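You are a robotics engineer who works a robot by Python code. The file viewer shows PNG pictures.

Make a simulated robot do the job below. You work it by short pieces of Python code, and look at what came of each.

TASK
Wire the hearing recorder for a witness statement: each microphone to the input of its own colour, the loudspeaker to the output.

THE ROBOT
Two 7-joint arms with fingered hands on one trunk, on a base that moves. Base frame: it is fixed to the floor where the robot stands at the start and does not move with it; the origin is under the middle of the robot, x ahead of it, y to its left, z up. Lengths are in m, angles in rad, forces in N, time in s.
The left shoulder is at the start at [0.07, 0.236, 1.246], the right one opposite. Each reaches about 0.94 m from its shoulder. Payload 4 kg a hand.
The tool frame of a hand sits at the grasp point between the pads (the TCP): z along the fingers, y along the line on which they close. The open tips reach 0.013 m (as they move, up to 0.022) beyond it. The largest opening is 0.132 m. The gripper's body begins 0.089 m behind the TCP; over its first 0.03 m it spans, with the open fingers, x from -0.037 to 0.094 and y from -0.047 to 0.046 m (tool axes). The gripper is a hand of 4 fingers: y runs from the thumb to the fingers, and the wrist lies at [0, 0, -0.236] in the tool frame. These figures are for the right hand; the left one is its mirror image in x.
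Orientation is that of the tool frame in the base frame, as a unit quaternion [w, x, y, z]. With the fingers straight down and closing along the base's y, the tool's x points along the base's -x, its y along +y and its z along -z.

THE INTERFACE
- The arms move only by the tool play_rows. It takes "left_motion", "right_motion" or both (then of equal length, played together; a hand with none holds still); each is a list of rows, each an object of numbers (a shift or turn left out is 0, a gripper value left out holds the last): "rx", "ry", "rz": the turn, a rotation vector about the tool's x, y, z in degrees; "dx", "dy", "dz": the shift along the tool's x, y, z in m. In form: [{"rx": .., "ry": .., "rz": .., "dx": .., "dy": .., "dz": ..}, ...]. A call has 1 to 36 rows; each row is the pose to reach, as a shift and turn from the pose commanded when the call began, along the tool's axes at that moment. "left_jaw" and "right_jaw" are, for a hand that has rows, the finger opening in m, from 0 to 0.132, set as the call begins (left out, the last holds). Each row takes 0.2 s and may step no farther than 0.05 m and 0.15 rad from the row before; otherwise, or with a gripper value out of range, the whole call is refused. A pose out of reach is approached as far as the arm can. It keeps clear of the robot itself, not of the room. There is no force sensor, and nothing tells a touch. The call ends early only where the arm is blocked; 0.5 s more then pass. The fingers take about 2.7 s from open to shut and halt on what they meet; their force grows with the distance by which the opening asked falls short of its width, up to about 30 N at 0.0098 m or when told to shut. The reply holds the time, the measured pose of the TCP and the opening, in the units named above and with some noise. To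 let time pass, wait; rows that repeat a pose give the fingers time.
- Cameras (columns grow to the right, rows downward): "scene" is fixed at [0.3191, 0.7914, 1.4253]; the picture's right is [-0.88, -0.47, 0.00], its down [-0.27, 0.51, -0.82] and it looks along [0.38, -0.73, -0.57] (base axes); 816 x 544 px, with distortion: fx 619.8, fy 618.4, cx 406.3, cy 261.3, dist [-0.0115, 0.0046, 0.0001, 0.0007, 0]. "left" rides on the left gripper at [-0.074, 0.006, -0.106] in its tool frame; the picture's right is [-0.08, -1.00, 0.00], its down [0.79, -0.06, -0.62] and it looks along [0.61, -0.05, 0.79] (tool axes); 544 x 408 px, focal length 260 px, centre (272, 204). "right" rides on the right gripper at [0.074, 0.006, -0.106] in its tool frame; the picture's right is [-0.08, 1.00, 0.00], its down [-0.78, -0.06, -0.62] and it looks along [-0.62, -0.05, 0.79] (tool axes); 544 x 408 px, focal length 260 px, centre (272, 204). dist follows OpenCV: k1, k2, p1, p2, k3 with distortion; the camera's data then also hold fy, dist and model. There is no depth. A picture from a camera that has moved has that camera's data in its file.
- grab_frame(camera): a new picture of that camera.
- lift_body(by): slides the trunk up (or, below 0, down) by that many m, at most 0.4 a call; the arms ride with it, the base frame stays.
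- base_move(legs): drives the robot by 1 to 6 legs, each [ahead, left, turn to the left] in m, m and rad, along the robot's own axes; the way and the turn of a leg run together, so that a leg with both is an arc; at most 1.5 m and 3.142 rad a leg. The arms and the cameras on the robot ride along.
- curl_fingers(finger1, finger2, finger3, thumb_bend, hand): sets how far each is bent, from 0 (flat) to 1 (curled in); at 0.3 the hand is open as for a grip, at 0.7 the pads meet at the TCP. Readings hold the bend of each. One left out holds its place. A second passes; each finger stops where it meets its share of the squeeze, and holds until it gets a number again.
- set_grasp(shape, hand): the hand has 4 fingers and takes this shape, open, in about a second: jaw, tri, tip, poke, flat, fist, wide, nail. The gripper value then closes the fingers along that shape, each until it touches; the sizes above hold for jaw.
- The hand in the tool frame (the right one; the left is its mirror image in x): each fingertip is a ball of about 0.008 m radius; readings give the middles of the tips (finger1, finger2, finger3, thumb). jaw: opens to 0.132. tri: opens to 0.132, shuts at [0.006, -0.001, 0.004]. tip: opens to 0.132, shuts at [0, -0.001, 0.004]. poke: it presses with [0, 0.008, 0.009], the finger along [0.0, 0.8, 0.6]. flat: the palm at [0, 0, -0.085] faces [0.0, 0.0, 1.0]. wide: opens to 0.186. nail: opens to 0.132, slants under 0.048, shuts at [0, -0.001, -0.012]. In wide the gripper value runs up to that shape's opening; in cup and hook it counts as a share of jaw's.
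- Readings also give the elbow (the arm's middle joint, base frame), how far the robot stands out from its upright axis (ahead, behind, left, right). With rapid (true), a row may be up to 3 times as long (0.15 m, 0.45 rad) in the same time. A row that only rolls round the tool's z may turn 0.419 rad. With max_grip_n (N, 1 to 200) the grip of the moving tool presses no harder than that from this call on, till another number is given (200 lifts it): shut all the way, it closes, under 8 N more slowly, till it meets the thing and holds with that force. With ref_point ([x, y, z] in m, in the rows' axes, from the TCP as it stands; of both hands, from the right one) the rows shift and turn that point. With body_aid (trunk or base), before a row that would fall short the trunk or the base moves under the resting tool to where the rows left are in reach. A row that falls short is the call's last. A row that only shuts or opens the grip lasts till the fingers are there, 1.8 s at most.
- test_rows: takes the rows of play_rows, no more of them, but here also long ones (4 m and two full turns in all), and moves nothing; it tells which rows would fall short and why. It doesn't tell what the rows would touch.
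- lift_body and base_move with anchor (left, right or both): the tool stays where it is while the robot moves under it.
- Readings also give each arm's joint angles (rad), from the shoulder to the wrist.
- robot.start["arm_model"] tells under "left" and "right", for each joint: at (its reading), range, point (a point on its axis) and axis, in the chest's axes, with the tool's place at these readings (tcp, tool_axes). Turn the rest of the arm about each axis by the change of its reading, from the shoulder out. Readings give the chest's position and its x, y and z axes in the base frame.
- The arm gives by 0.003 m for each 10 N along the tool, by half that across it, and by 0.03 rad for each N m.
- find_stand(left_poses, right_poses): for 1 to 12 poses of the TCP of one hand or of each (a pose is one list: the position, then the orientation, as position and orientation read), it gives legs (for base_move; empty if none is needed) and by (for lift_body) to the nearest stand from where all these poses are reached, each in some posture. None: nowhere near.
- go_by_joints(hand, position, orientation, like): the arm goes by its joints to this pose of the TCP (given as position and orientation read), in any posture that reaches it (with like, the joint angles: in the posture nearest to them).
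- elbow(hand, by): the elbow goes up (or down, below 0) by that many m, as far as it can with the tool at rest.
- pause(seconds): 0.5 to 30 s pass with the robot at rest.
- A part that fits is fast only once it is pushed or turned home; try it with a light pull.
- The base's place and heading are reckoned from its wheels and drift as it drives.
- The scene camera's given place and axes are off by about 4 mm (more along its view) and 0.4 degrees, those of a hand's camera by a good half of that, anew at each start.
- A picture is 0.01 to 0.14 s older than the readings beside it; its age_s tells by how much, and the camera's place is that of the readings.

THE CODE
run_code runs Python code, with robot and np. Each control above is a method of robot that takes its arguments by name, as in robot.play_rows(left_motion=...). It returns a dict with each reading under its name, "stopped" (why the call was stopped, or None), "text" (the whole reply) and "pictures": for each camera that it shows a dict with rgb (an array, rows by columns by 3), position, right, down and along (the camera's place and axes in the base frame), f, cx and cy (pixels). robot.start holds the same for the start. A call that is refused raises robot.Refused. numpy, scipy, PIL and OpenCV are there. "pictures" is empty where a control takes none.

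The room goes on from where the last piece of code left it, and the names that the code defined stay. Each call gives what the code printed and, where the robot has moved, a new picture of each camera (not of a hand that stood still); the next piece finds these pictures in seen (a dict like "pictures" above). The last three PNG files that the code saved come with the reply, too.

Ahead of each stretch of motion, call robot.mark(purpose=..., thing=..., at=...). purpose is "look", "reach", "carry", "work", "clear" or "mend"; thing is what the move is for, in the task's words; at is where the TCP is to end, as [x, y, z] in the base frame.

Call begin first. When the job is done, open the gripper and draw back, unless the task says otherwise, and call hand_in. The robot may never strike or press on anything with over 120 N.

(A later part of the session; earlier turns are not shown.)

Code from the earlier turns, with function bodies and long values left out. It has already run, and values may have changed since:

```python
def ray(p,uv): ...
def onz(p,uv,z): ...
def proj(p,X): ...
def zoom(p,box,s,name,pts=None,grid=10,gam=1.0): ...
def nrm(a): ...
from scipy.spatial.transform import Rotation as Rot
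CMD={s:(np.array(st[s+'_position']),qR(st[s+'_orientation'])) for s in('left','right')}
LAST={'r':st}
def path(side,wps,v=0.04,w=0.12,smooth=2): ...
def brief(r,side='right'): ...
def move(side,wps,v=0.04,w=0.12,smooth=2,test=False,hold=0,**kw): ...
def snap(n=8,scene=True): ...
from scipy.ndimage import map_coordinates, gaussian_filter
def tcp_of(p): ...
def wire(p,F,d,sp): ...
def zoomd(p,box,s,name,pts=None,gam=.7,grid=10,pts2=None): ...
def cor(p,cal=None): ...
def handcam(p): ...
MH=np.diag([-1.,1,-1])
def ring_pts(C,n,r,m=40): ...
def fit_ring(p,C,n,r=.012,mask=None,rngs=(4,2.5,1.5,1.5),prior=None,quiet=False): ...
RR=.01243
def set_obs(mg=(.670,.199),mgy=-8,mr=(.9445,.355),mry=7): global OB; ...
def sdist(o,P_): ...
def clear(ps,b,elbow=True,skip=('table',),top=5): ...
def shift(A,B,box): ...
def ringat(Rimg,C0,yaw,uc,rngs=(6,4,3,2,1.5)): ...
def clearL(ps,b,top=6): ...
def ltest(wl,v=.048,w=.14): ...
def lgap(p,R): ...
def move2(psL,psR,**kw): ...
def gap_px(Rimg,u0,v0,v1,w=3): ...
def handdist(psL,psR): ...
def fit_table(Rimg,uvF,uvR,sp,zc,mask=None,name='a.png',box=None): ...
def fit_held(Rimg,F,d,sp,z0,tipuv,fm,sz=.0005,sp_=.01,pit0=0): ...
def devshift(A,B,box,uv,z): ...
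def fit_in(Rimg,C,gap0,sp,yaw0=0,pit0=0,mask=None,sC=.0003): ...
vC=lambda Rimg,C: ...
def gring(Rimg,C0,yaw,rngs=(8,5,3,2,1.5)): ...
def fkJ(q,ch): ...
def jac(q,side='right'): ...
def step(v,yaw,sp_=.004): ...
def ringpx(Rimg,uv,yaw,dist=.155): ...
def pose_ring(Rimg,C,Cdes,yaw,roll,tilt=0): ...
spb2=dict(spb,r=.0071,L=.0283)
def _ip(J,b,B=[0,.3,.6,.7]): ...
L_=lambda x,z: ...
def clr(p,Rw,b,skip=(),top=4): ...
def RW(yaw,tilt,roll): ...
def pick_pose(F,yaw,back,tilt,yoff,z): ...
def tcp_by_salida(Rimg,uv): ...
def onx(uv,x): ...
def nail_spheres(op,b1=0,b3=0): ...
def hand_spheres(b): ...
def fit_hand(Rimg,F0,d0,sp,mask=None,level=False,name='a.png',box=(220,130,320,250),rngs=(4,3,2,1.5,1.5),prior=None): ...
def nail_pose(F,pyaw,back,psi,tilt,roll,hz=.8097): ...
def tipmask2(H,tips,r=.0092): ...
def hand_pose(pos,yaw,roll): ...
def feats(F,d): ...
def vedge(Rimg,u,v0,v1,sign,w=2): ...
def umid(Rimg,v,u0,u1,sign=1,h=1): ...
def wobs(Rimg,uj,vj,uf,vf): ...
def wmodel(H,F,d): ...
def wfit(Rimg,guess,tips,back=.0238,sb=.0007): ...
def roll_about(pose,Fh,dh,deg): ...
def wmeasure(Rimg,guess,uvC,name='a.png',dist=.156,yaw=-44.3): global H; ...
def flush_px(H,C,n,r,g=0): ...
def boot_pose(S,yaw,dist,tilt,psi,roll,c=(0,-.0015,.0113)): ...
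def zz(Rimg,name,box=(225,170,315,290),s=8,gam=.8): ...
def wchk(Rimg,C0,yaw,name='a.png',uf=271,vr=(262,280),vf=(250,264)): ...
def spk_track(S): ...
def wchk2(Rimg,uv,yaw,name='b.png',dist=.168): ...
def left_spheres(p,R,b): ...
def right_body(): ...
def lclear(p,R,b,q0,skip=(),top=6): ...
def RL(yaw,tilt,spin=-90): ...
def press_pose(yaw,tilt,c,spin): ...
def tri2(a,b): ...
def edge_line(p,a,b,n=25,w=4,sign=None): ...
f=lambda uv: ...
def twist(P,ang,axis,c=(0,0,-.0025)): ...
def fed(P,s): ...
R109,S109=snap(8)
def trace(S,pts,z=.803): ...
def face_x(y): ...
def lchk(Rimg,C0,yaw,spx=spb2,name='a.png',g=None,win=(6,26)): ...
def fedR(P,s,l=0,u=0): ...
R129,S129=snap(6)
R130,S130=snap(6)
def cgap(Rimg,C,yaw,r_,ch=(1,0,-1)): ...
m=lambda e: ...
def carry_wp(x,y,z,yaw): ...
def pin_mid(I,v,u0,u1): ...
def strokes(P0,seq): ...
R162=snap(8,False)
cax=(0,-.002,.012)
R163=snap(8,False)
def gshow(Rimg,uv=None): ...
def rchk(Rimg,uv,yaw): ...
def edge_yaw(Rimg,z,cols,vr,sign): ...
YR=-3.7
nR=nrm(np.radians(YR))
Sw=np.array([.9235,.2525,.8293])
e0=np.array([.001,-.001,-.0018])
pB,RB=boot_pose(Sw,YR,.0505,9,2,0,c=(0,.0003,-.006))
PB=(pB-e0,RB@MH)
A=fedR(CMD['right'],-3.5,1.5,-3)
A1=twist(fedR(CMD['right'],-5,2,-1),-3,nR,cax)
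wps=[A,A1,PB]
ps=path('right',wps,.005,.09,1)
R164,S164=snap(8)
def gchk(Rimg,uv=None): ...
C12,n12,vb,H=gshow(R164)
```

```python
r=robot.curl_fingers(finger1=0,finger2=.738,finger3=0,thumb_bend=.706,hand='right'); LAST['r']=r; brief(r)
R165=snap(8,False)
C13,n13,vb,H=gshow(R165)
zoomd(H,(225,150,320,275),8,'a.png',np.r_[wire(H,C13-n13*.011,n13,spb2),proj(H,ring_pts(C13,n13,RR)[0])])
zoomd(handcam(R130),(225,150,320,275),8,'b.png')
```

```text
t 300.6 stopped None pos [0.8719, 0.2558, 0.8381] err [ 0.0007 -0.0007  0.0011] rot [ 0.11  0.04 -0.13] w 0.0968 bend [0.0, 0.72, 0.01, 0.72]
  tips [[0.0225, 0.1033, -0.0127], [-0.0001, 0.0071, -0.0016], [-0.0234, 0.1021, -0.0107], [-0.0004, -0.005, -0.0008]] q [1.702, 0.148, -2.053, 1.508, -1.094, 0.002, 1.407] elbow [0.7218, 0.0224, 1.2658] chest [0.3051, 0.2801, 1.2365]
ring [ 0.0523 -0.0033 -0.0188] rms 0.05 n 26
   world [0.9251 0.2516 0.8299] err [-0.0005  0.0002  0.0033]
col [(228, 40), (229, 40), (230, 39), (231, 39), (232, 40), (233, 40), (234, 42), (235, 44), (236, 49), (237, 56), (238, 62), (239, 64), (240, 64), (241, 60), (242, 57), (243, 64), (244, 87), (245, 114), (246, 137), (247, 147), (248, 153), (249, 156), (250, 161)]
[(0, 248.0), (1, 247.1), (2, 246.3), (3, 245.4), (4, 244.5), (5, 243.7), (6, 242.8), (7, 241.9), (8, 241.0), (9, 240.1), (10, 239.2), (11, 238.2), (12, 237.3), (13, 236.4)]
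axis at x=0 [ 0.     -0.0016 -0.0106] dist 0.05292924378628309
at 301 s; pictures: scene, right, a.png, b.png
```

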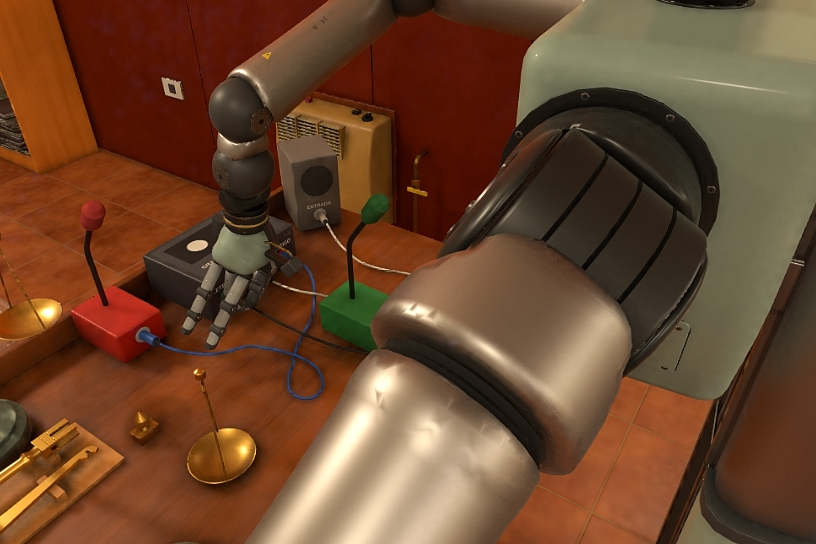

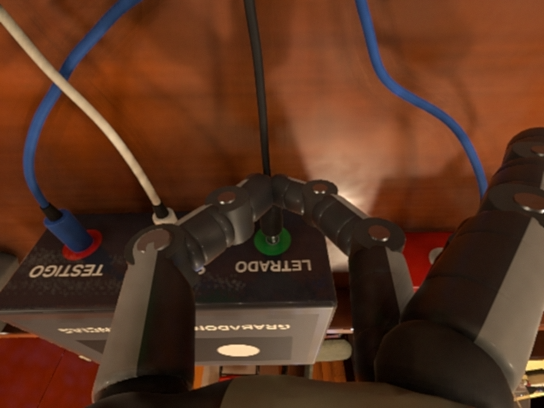

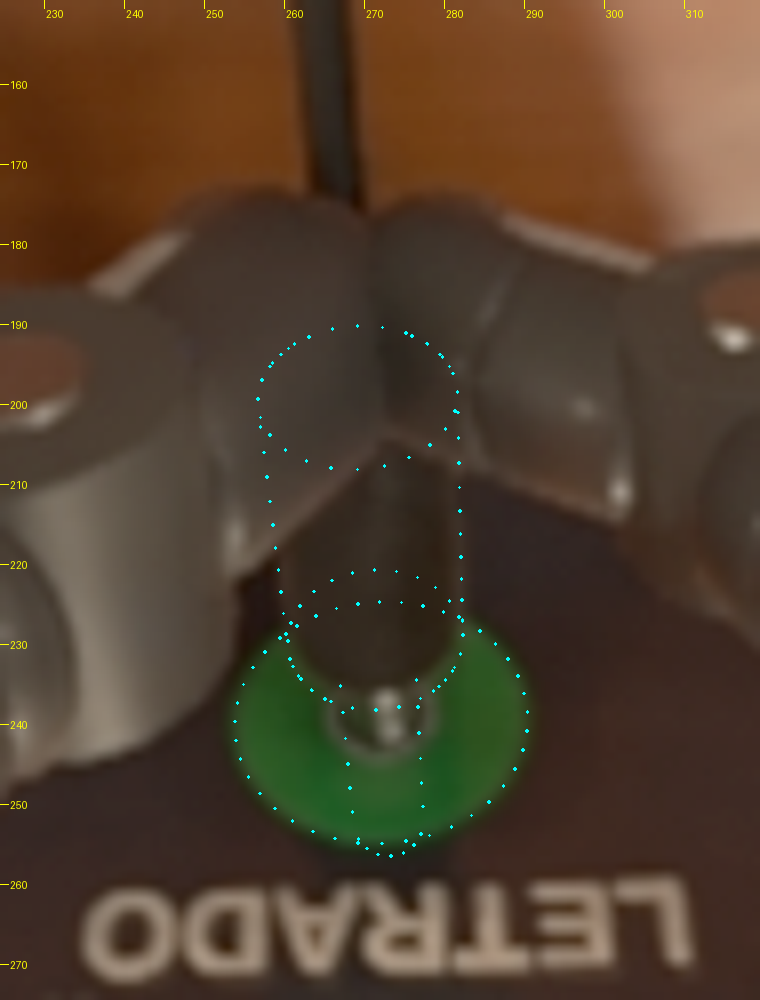

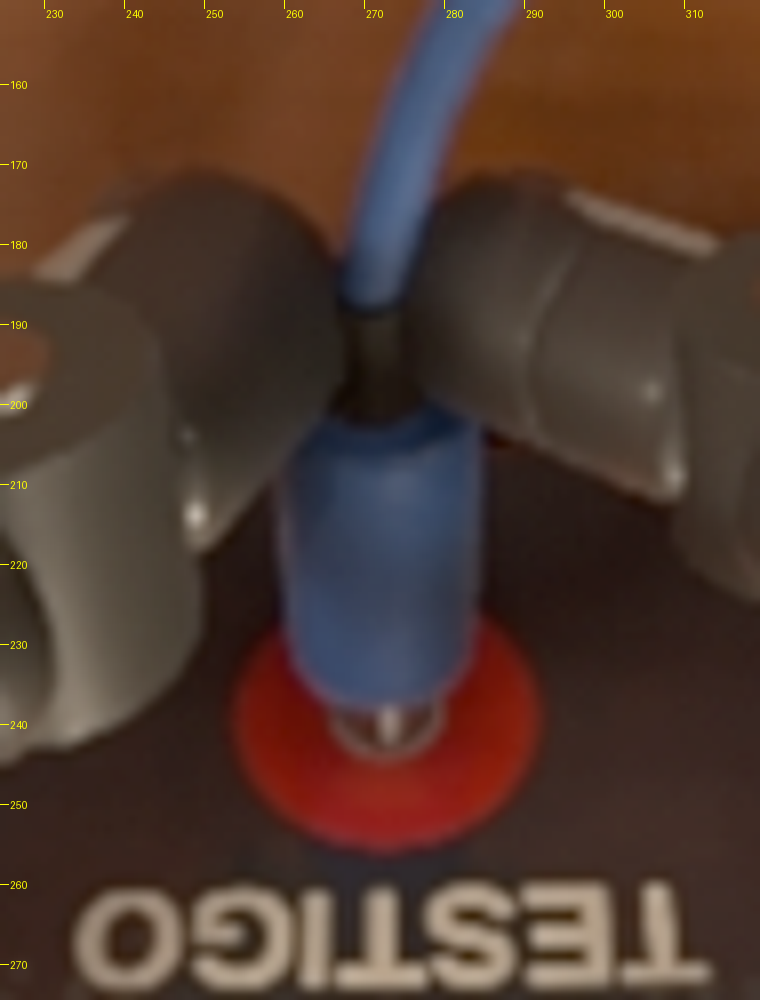

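```python
r=robot.curl_fingers(finger2=.64,thumb_bend=.62,hand='right'); LAST['r']=r; brief(r)
R166=snap(8,False)
C13,n13,vb,H=gshow(R166)
zoomd(H,(225,150,320,275),8,'a.png',np.r_[wire(H,C13-n13*.011,n13,spb2),proj(H,ring_pts(C13,n13,RR)[0])])
zoomd(handcam(R129),(225,150,320,275),8,'b.png')
```

```text
t 302.2 stopped None pos [0.872, 0.2556, 0.8368] err [ 0.0008 -0.0009 -0.0002] rot [-0.1   0.16 -0.26] w 0.115 bend [0.0, 0.64, 0.01, 0.61]
  tips [[0.0225, 0.1033, -0.0127], [-0.0007, 0.0179, 0.0047], [-0.0232, 0.1019, -0.0124], [-0.0007, -0.0227, 0.0027]] q [1.7, 0.148, -2.056, 1.508, -1.094, 0.0, 1.405] elbow [0.7202, 0.0235, 1.2676] chest [0.3067, 0.2803, 1.2354]
ring [ 0.0517 -0.0011 -0.0144] rms 0.05 n 25
   world [0.9244 0.2524 0.8289] err [ 0.     -0.0011 -0.0018]
col [(233, 40), (234, 38), (235, 40), (236, 40), (237, 40), (238, 41), (239, 41), (240, 44), (241, 52), (242, 59), (243, 63), (244, 62), (245, 59), (246, 56), (247, 64), (248, 89), (249, 128), (250, 160), (251, 176), (252, 182), (253, 187), (254, 193), (255, 197)]
[(0, 252.3), (1, 251.4), (2, 250.5), (3, 249.7), (4, 248.8), (5, 247.9), (6, 247.0), (7, 246.1), (8, 245.2), (9, 244.3), (10, 243.4), (11, 242.5), (12, 241.5), (13, 240.6)]
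axis at x=0 [ 0.      0.0005 -0.0064] dist 0.05230501957499785
at 302 s; pictures: scene, right, a.png, b.png
```

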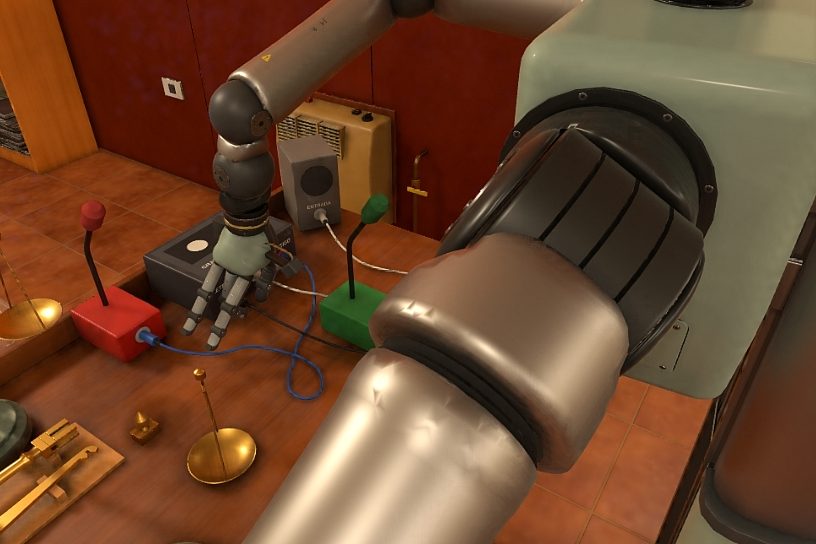

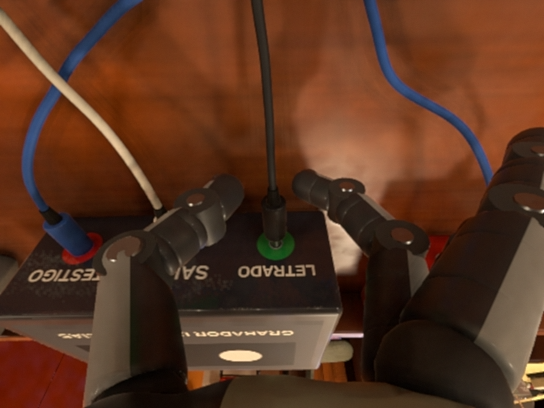

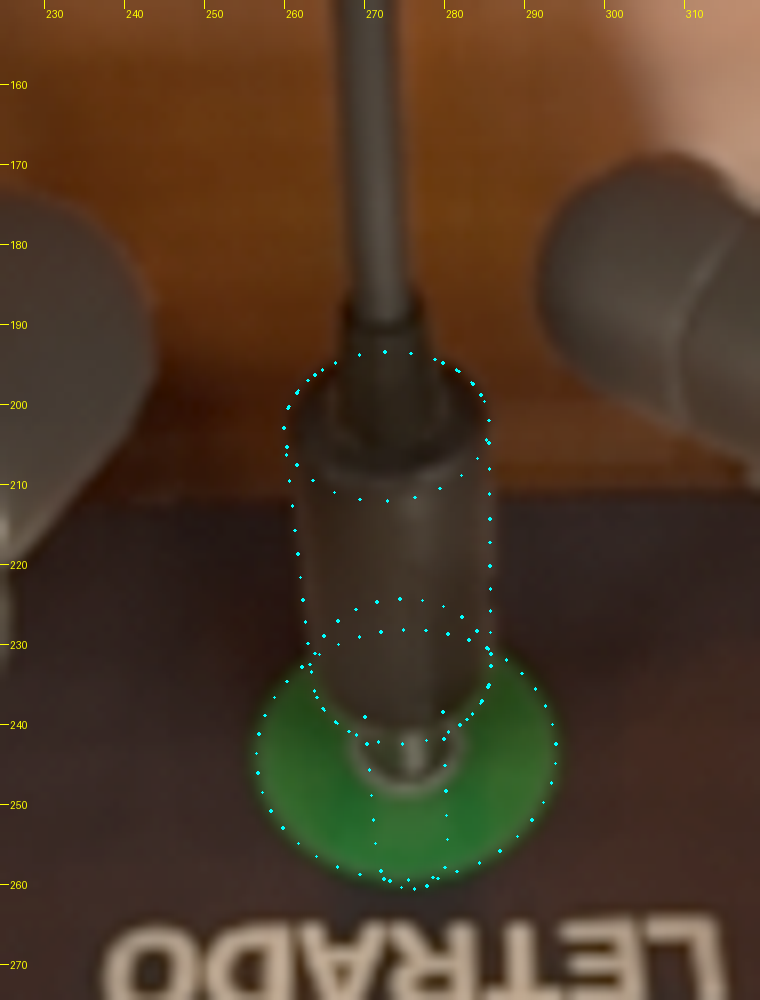

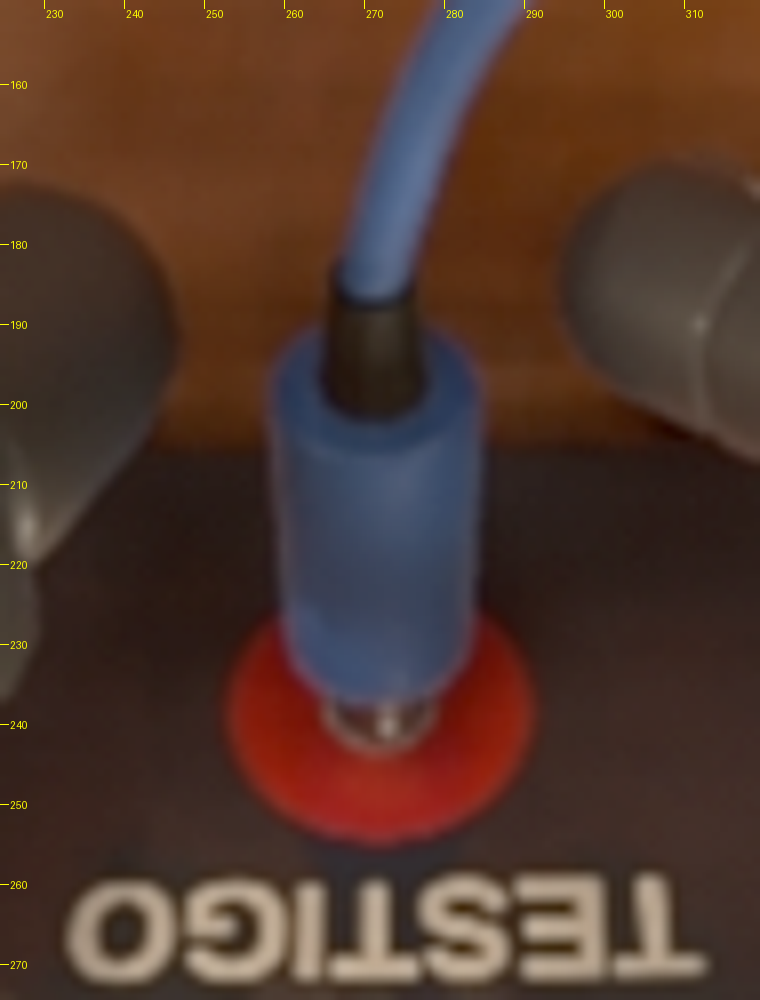

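```python
P=fedR(CMD['right'],1.5,.2,-3.4)
r=move('right',[P],v=.004,w=.09,smooth=1)
R167=snap(6,False); C13,n13,vb,H=gshow(R167)
zoomd(H,(225,150,320,275),8,'b.png',np.r_[wire(H,C13-n13*.011,n13,spb2),proj(H,ring_pts(C13,n13,RR)[0])])
r=robot.curl_fingers(finger2=.738,thumb_bend=.706,hand='right'); LAST['r']=r; brief(r)
R168=snap(8,False)
C14,n14,vb,H=gshow(R168)
zoomd(H,(225,150,320,275),8,'a.png',np.r_[wire(H,C14-n14*.011,n14,spb2),proj(H,ring_pts(C14,n14,RR)[0])])
```

```text
t 302.8 stopped None pos [0.8731, 0.2555, 0.8329] err [ 0.0004 -0.0011 -0.0007] rot [-0.1   0.27 -0.26] w 0.115 bend [0.0, 0.64, 0.01, 0.62]
  tips [[0.0225, 0.1033, -0.0127], [-0.0007, 0.0179, 0.0047], [-0.0232, 0.1019, -0.0124], [-0.0007, -0.0227, 0.0027]] q [1.693, 0.145, -2.059, 1.496, -1.089, 0.0, 1.398] elbow [0.7218, 0.0226, 1.264] chest [0.3068, 0.2804, 1.2354]
ring [ 0.0511 -0.0012 -0.011 ] rms 0.07 n 24
   world [0.9249 0.2514 0.8293] err [ 0.0002 -0.0022 -0.0012]
col [(237, 40), (238, 40), (239, 41), (240, 41), (241, 42), (242, 43), (243, 47), (244, 56), (245, 64), (246, 71), (247, 73), (248, 69), (249, 62), (250, 62), (251, 83), (252, 121), (253, 156), (254, 178), (255, 185), (256, 190), (257, 193), (258, 198), (259, 200)]
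[(0, 255.7), (1, 254.8), (2, 253.9), (3, 253.1), (4, 252.2), (5, 251.3), (6, 250.4), (7, 249.5), (8, 248.6), (9, 247.7), (10, 246.8), (11, 245.9), (12, 244.9), (13, 244.0)]
axis at x=0 [ 0.      0.0003 -0.0032] dist 0.05170258818957588
t 304.1 stopped None pos [0.8729, 0.2562, 0.8337] err [ 0.0002 -0.0004  0.0001] rot [-0.1   0.27 -0.26] w 0.1024 bend [0.0, 0.71, 0.0, 0.7]
  tips [[0.0225, 0.1033, -0.0127], [-0.0007, 0.0078, 0.0045], [-0.0232, 0.1019, -0.0124], [0.0006, -0.0104, 0.0049]] q [1.693, 0.145, -2.058, 1.496, -1.089, 0.0, 1.398] elbow [0.7218, 0.0226, 1.264] chest [0.3066, 0.2807, 1.2354]
ring [ 0.0508 -0.0015 -0.0108] rms 0.06 n 24
   world [0.9246 0.2513 0.8295] err [ 0.0001 -0.002  -0.0012]
col [(237, 40), (238, 41), (239, 41), (240, 41), (241, 42), (242, 41), (243, 43), (244, 47), (245, 54), (246, 60), (247, 63), (248, 62), (249, 59), (250, 58), (251, 74), (252, 105), (253, 138), (254, 155), (255, 163), (256, 168), (257, 174), (258, 179), (259, 185)]
[(0, 255.8), (1, 254.9), (2, 254.0), (3, 253.2), (4, 252.3), (5, 251.4), (6, 250.5), (7, 249.6), (8, 248.7), (9, 247.8), (10, 246.9), (11, 245.9), (12, 245.0), (13, 244.0)]
axis at x=0 [ 0.      0.0001 -0.003 ] dist 0.05145947414985923
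at 304 s; pictures: scene, right, b.png, a.png
```

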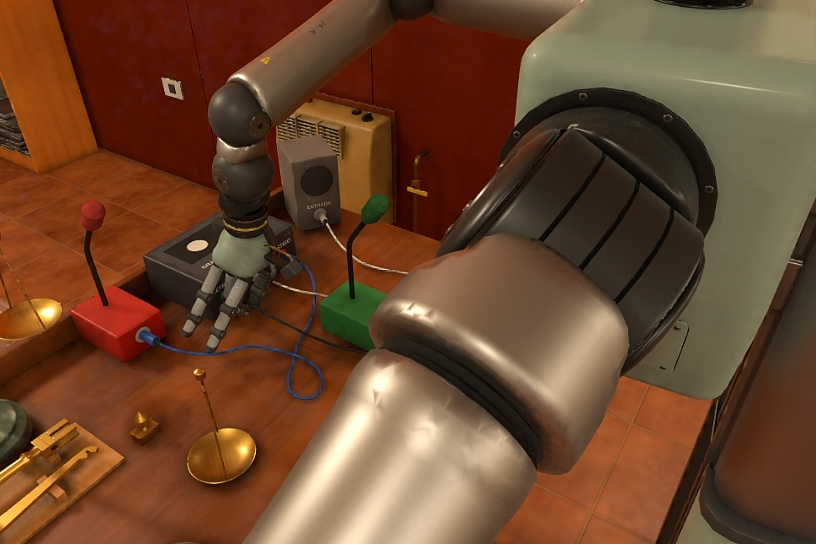

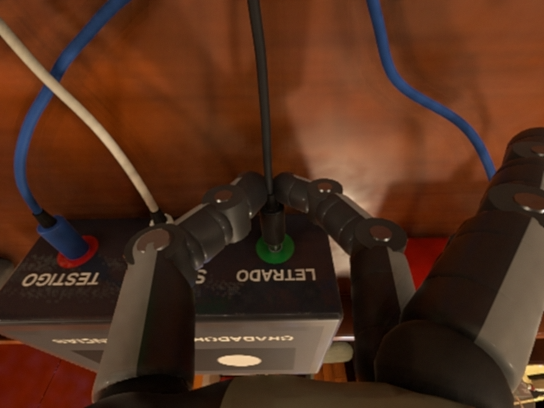

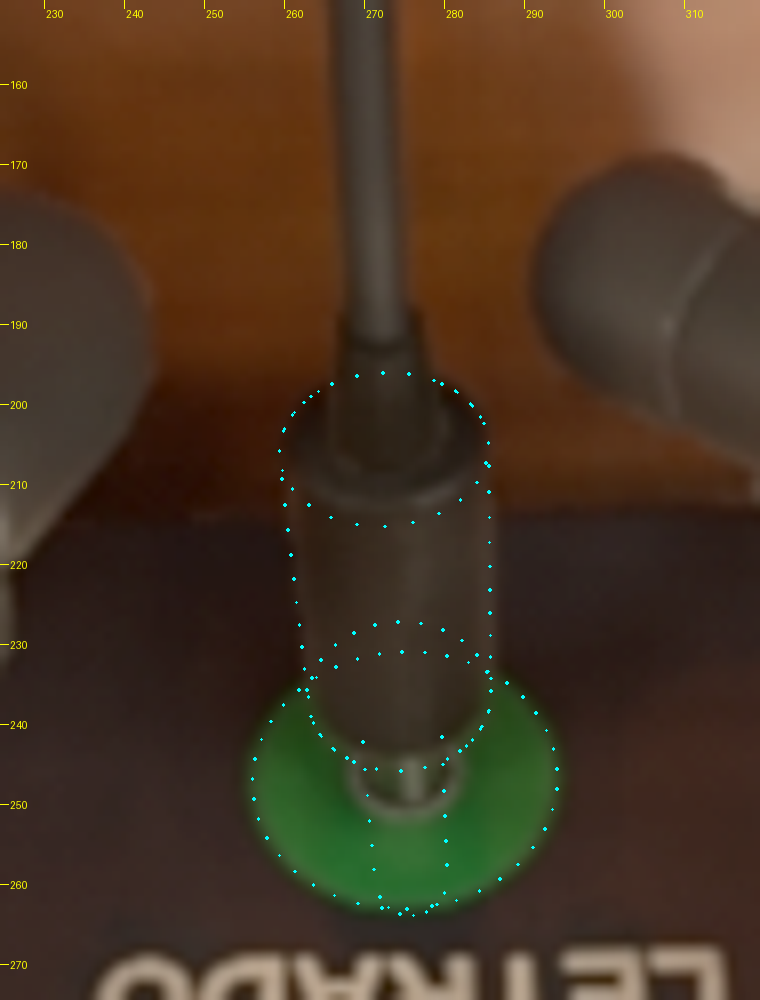

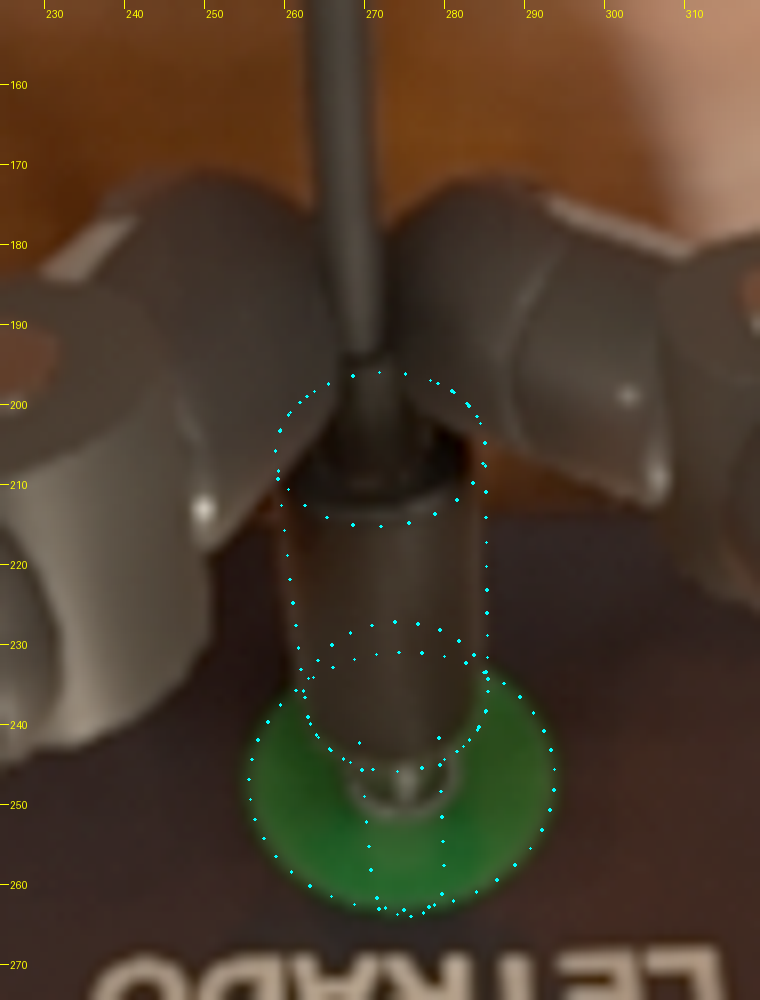

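```python
cax=(0,-.0005,-.005); P0=CMD['right']
wps=strokes(P0,[(3,.5,2.3,0),(6.5,.9,2.8,7),(9,1.1,3.0,-2),(11.5,1.2,3.1,7)])
ps=path('right',wps,.004,.09,1); clear(ps,[0,.738,0,.706],top=5,skip=())
robot.mark(purpose='work',thing="green microphone's cable plug into the green input",at=[0.887,0.254,0.836])
r=move('right',wps,v=.004,w=.09,smooth=1)
R169,S169=snap(8)
C15,n15,vb,H=gshow(R169)
zoomd(H,(225,150,320,275),8,'a.png',np.r_[proj(H,ring_pts(C15,n15,RR)[0])])
print(devshift(S109,S169,(150,205,215,300),(190,250),.87))
```

```text
6 [('table', (0.022, 'f2', 0)), ('b2', (0.0226, 'f3', 3)), ('w2', (0.0283, 'th', 5)), ('rec', (0.0285, 'th', 5)), ('rbase', (0.0496, 'f3', 5))]
t 305.9 stopped None pos [0.8796, 0.2568, 0.8351] err [-0.0046  0.0003 -0.0017] rot [-0.09  0.26 -0.04] w 0.1038 bend [0.0, 0.71, 0.0, 0.7]
  tips [[0.0225, 0.1033, -0.0127], [-0.0003, 0.0088, 0.0034], [-0.0232, 0.1019, -0.0124], [-0.0003, -0.0122, 0.0051]] q [1.67, 0.25, -2.026, 1.538, -0.995, -0.014, 1.342] elbow [0.7172, -0.0136, 1.2565] chest [0.3032, 0.2806, 1.2355]
ring [ 0.0475 -0.0029 -0.0124] rms 0.08 n 25
   world [0.9276 0.2531 0.8281] err [-0.0054  0.0004 -0.0034]
col [(231, 39), (232, 39), (233, 39), (234, 40), (235, 40), (236, 41), (237, 40), (238, 41), (239, 44), (240, 49), (241, 56), (242, 61), (243, 61), (244, 59), (245, 64), (246, 85), (247, 115), (248, 141), (249, 155), (250, 161), (251, 163), (252, 168), (253, 172)]
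[(0, 250.4), (1, 249.5), (2, 248.6), (3, 247.7), (4, 246.8), (5, 245.9), (6, 244.9), (7, 244.0), (8, 243.1), (9, 242.1), (10, 241.2), (11, 240.2), (12, 239.2), (13, 238.2)]
axis at x=0 [ 0.     -0.0013 -0.0052] dist 0.0481093307618717
(array([0.0099, 0.0007, 0.    ]), 0.88)
at 306 s; pictures: scene, right, a.png
```

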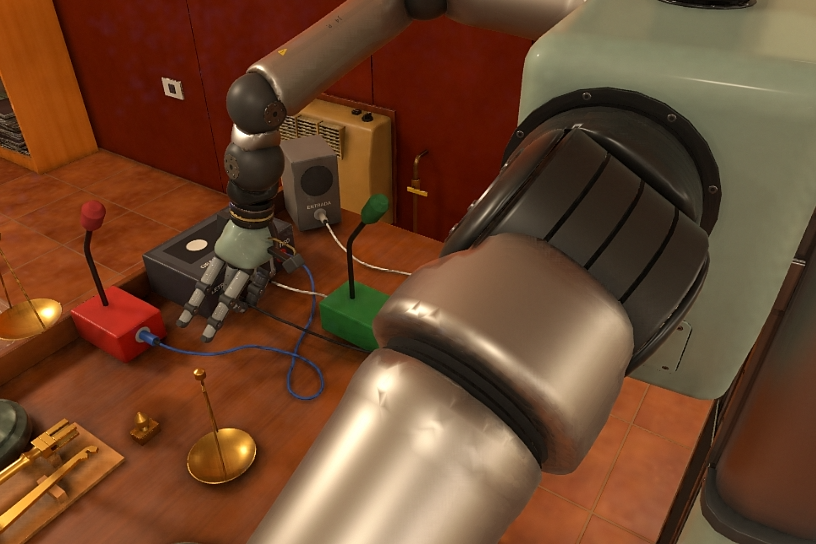

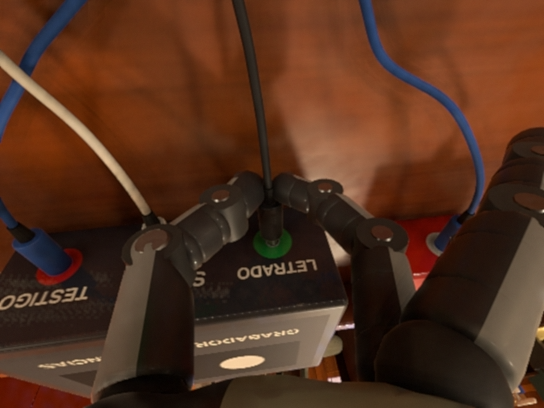

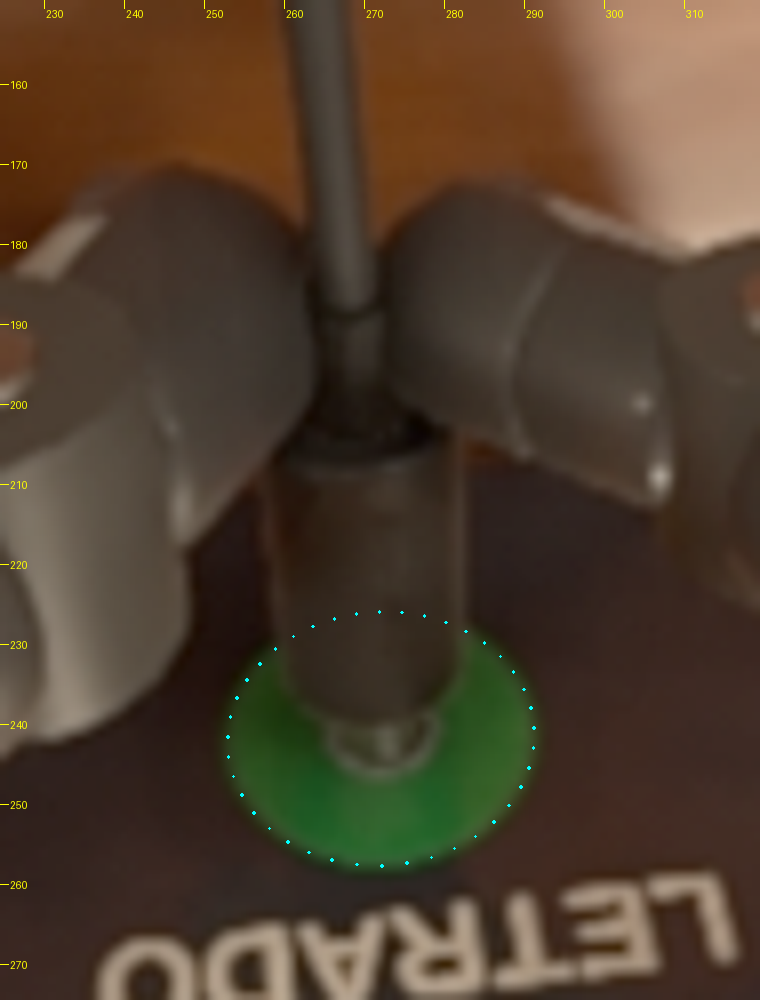

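```python
def both(Rimg,C,n,g,name,box=None):
    H=handcam(Rimg); u,v=proj(H,C).astype(int)
    zoomd(H,box or (int(u)-32,int(v)-62,int(u)+32,int(v)+22),12,name,np.r_[wire(H,C-n*g,n,spb2),proj(H,ring_pts(C,n,RR)[0])],gam=.55)
both(R169,C15,n15,.0106,'a.png')
_=edge_yaw(R169,.8755,range(205,335,10),lambda u:(322-(u-200)*.125,334-(u-200)*.125),+1)
_=edge_yaw(R168,.8755,range(205,335,10),lambda u:(313,326),+1)
zoom(R169,(180,280,360,380),5,'b.png',gam=.6)
```

```text
yaw -4.56 x@.25 0.9254 res 0.00018
yaw -9.94 x@.25 0.9248 res 0.00331
at 306 s; pictures: a.png, b.png
```

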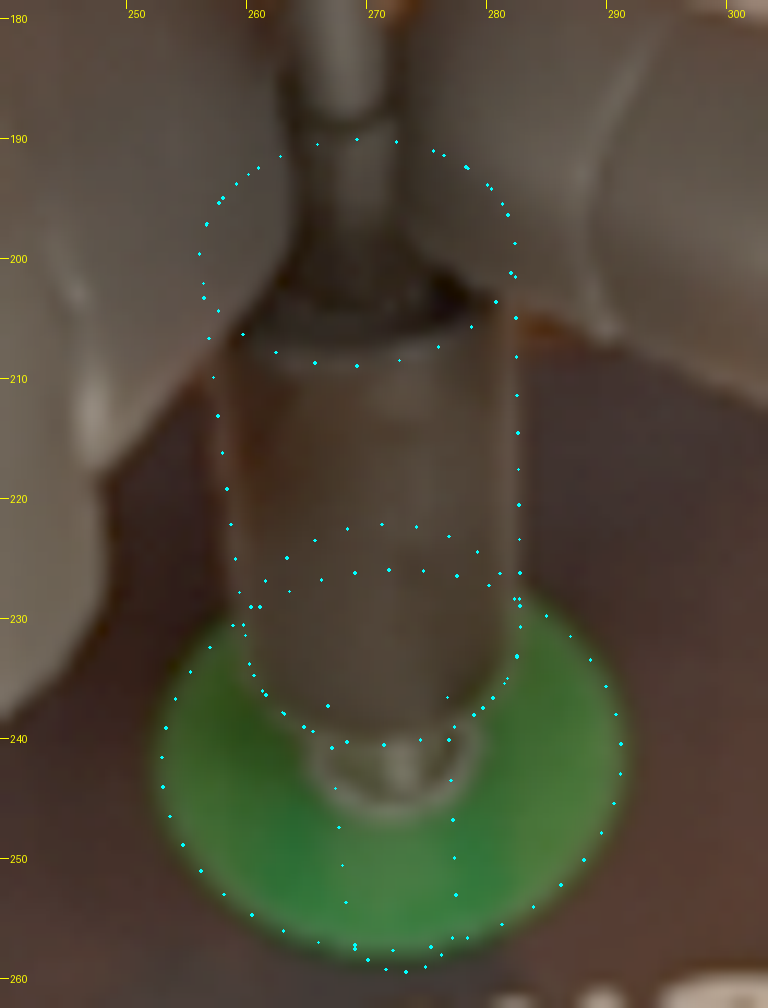

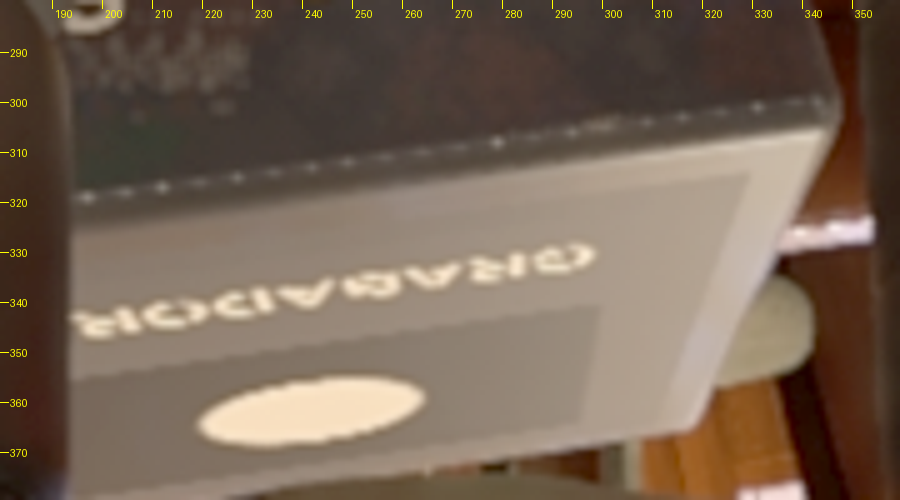

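```python
wps=strokes(P0,[(13.5,1.6,3.1,-3),(15.2,2.0,3.2,8),(16.8,2.3,3.3,-2)])
r=move('right',wps,v=.004,w=.1,smooth=1)
R170,S170=snap(8)
C16,n16,vb,H=gshow(R170)
zoomd(H,(225,150,320,275),8,'a.png',np.r_[proj(H,ring_pts(C16,n16,RR)[0])])
print(devshift(S109,S170,(150,205,215,300),(190,250),.87))
```

```text
t 307.6 stopped None pos [0.887, 0.2579, 0.8338] err [-0.0026 -0.0001 -0.0031] rot [-0.19  0.29 -0.09] w 0.1034 bend [0.0, 0.71, 0.0, 0.7]
  tips [[0.0225, 0.1033, -0.0127], [0.0002, 0.0066, 0.0035], [-0.0229, 0.1032, -0.0115], [0.0, -0.0108, 0.0045]] q [1.677, 0.098, -2.046, 1.398, -1.136, 0.026, 1.347] elbow [0.7228, 0.0393, 1.2602] chest [0.3054, 0.2794, 1.2354]
ring [ 0.0408 -0.0032 -0.0108] rms 0.08 n 24
   world [0.9269 0.2521 0.8287] err [-0.0045 -0.0013 -0.0037]
col [(226, 39), (227, 39), (228, 41), (229, 41), (230, 41), (231, 43), (232, 42), (233, 42), (234, 43), (235, 43), (236, 44), (237, 44), (238, 43), (239, 48), (240, 60), (241, 82), (242, 109), (243, 130), (244, 139), (245, 146), (246, 153), (247, 160), (248, 166)]
[(0, 245.0), (1, 244.0), (2, 243.1), (3, 242.1), (4, 241.1), (5, 240.2), (6, 239.2), (7, 238.2), (8, 237.2), (9, 236.2), (10, 235.1), (11, 234.1), (12, 233.1), (13, 232.0)]
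axis at x=0 [ 0.     -0.0018 -0.0046] dist 0.041278449744699124
(array([0.0105, 0.001 , 0.    ]), 0.834)
at 308 s; pictures: scene, right, a.png
```

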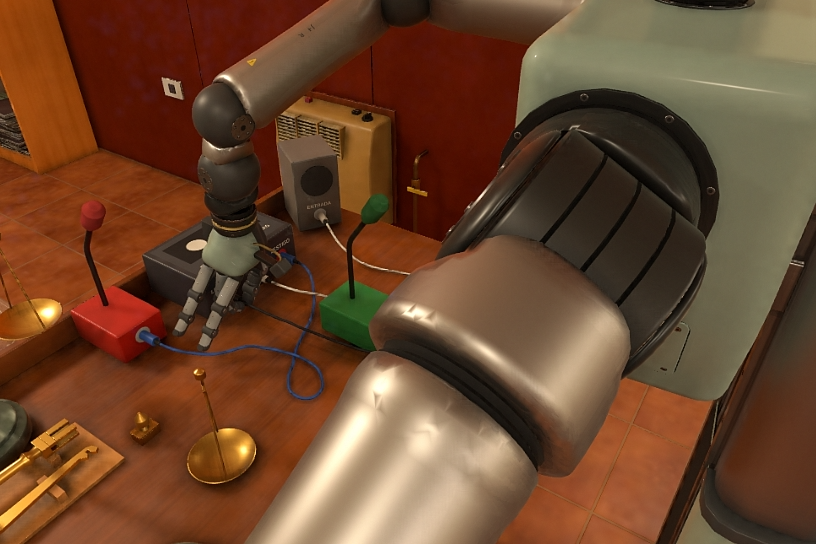

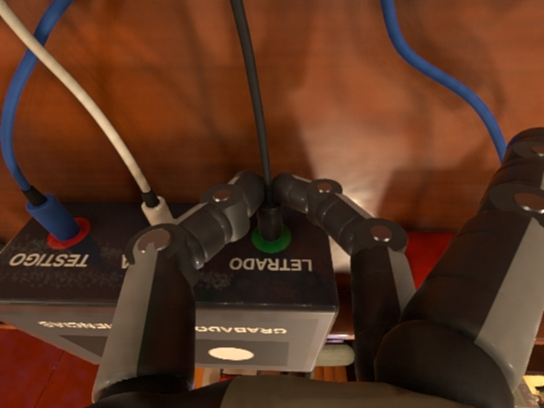

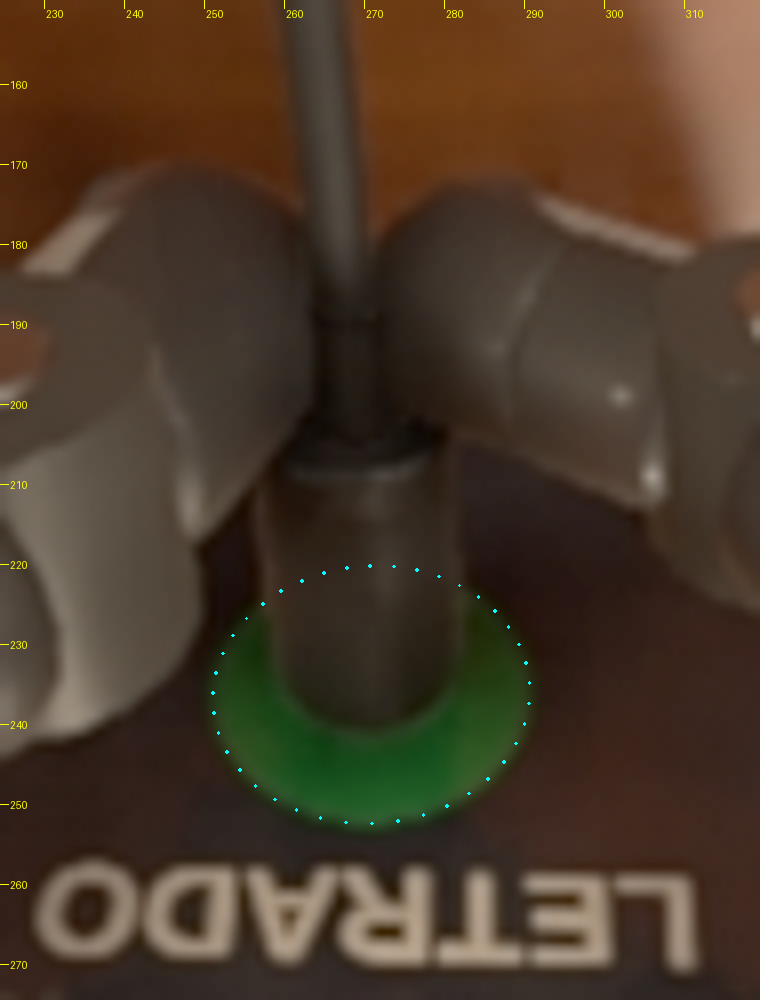

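```python
wps=strokes(P0,[(19.6,2.2,3.5,8),(22.2,2.2,3.6,-1)])
r=move('right',wps,v=.004,w=.1,smooth=1)
R171,S171=snap(8)
C17,n17,vb,H=gshow(R171)
zoomd(H,(225,150,320,275),8,'a.png',np.r_[proj(H,ring_pts(C17,n17,RR)[0])])
print(devshift(S109,S171,(150,205,215,300),(190,250),.87))
```

```text
t 308.9 stopped None pos [0.8899, 0.2565, 0.8334] err [-0.0051 -0.001  -0.0038] rot [ 0.2   0.45 -0.09] w 0.1033 bend [0.0, 0.71, 0.0, 0.7]
  tips [[0.0225, 0.1033, -0.0127], [0.0002, 0.0066, 0.0035], [-0.023, 0.102, -0.0132], [0.0, -0.0108, 0.0045]] q [1.674, 0.113, -2.049, 1.395, -1.11, 0.03, 1.337] elbow [0.7228, 0.0355, 1.2597] chest [0.3044, 0.2805, 1.2374]
ring [ 0.0364 -0.0027 -0.0098] rms 0.06 n 24
   world [0.927  0.2534 0.8299] err [-0.0053  0.     -0.003 ]
col [(222, 40), (223, 39), (224, 39), (225, 40), (226, 42), (227, 42), (228, 41), (229, 42), (230, 42), (231, 44), (232, 44), (233, 44), (234, 45), (235, 46), (236, 47), (237, 47), (238, 49), (239, 57), (240, 76), (241, 108), (242, 136), (243, 154), (244, 162)]
[(0, 241.0), (1, 240.1), (2, 239.1), (3, 238.1), (4, 237.1), (5, 236.0), (6, 235.0), (7, 234.0), (8, 232.9), (9, 231.9), (10, 230.8), (11, 229.7), (12, 228.6), (13, 227.5)]
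axis at x=0 [ 0.     -0.0016 -0.0044] dist 0.03681125060827119
(array([0.0106, 0.0011, 0.    ]), 0.812)
at 309 s; pictures: scene, right, a.png
```

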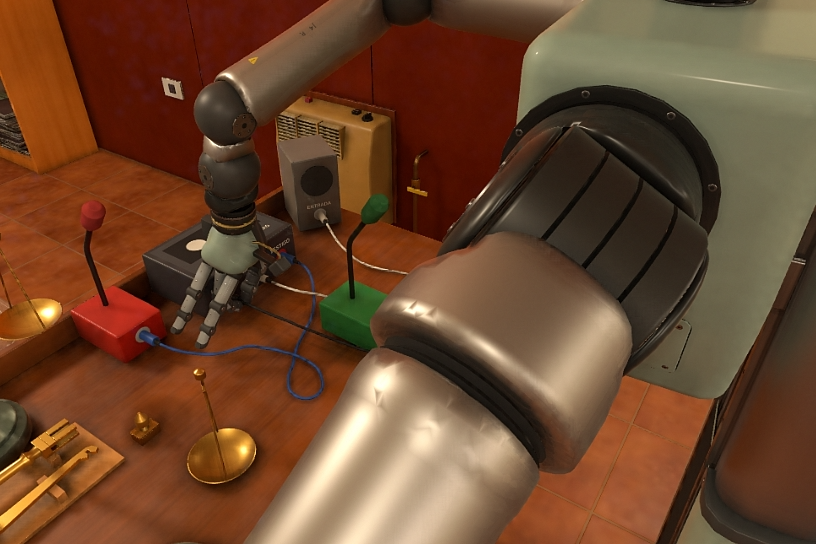

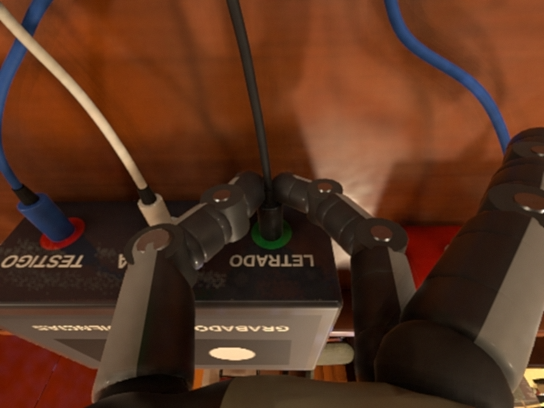

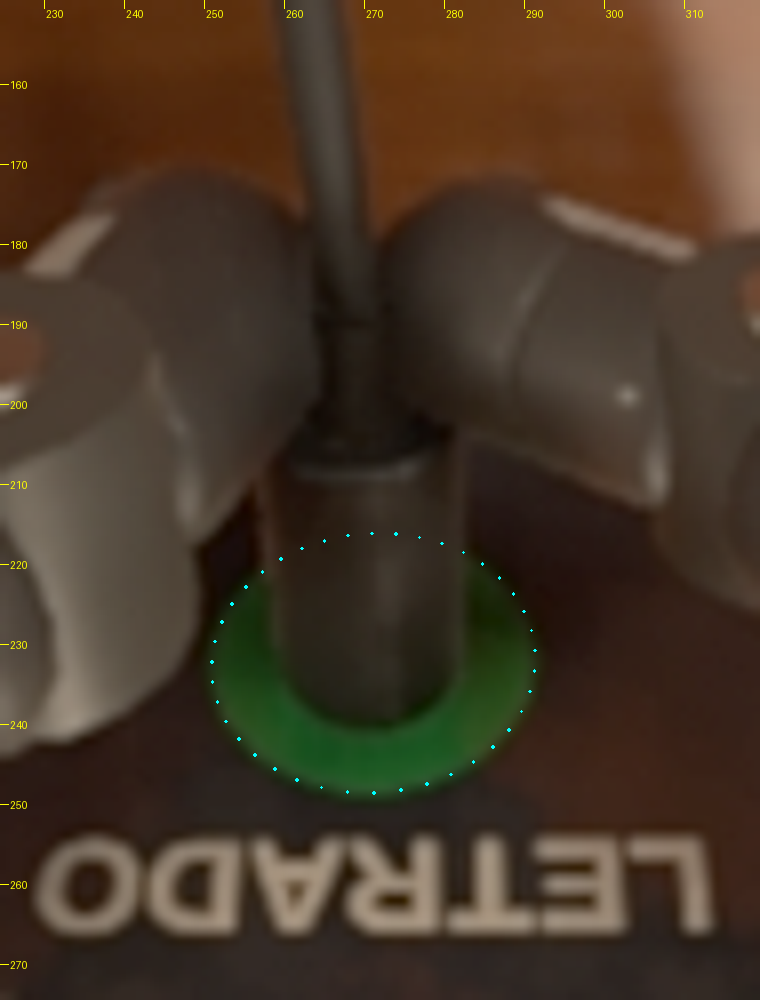

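```python
wps=strokes(P0,[(23.2,2.3,3.7,6)])
r=move('right',wps,v=.004,w=.07,smooth=1)
R172=snap(8,False)
C18,n18,vb,H=gshow(R172)
zoomd(H,(225,150,320,275),8,'a.png',np.r_[proj(H,ring_pts(C18,n18,RR)[0])])
```

```text
t 309.6 stopped None pos [0.8905, 0.2562, 0.8337] err [-0.0054 -0.0007 -0.0037] rot [-0.45  0.69 -0.25] w 0.103 bend [0.0, 0.71, 0.0, 0.7]
  tips [[0.0225, 0.1033, -0.0127], [-0.0003, 0.0082, 0.0041], [-0.023, 0.102, -0.0132], [0.0, -0.0108, 0.0045]] q [1.658, 0.216, -2.019, 1.466, -1.021, 0.007, 1.312] elbow [0.7203, -0.0028, 1.2547] chest [0.3033, 0.2807, 1.237]
ring [ 0.0363 -0.0022 -0.0094] rms 0.06 n 24
   world [0.9274 0.2523 0.8299] err [-0.0057 -0.0014 -0.0035]
col [(223, 40), (224, 40), (225, 41), (226, 40), (227, 41), (228, 41), (229, 41), (230, 43), (231, 42), (232, 42), (233, 43), (234, 44), (235, 45), (236, 46), (237, 46), (238, 46), (239, 52), (240, 68), (241, 99), (242, 132), (243, 154), (244, 163), (245, 168)]
[(0, 241.4), (1, 240.4), (2, 239.4), (3, 238.4), (4, 237.4), (5, 236.4), (6, 235.4), (7, 234.3), (8, 233.3), (9, 232.2), (10, 231.1), (11, 230.1), (12, 229.0), (13, 227.9)]
axis at x=0 [ 0.     -0.0011 -0.004 ] dist 0.03672118446426394
at 310 s; pictures: scene, right, a.png
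```

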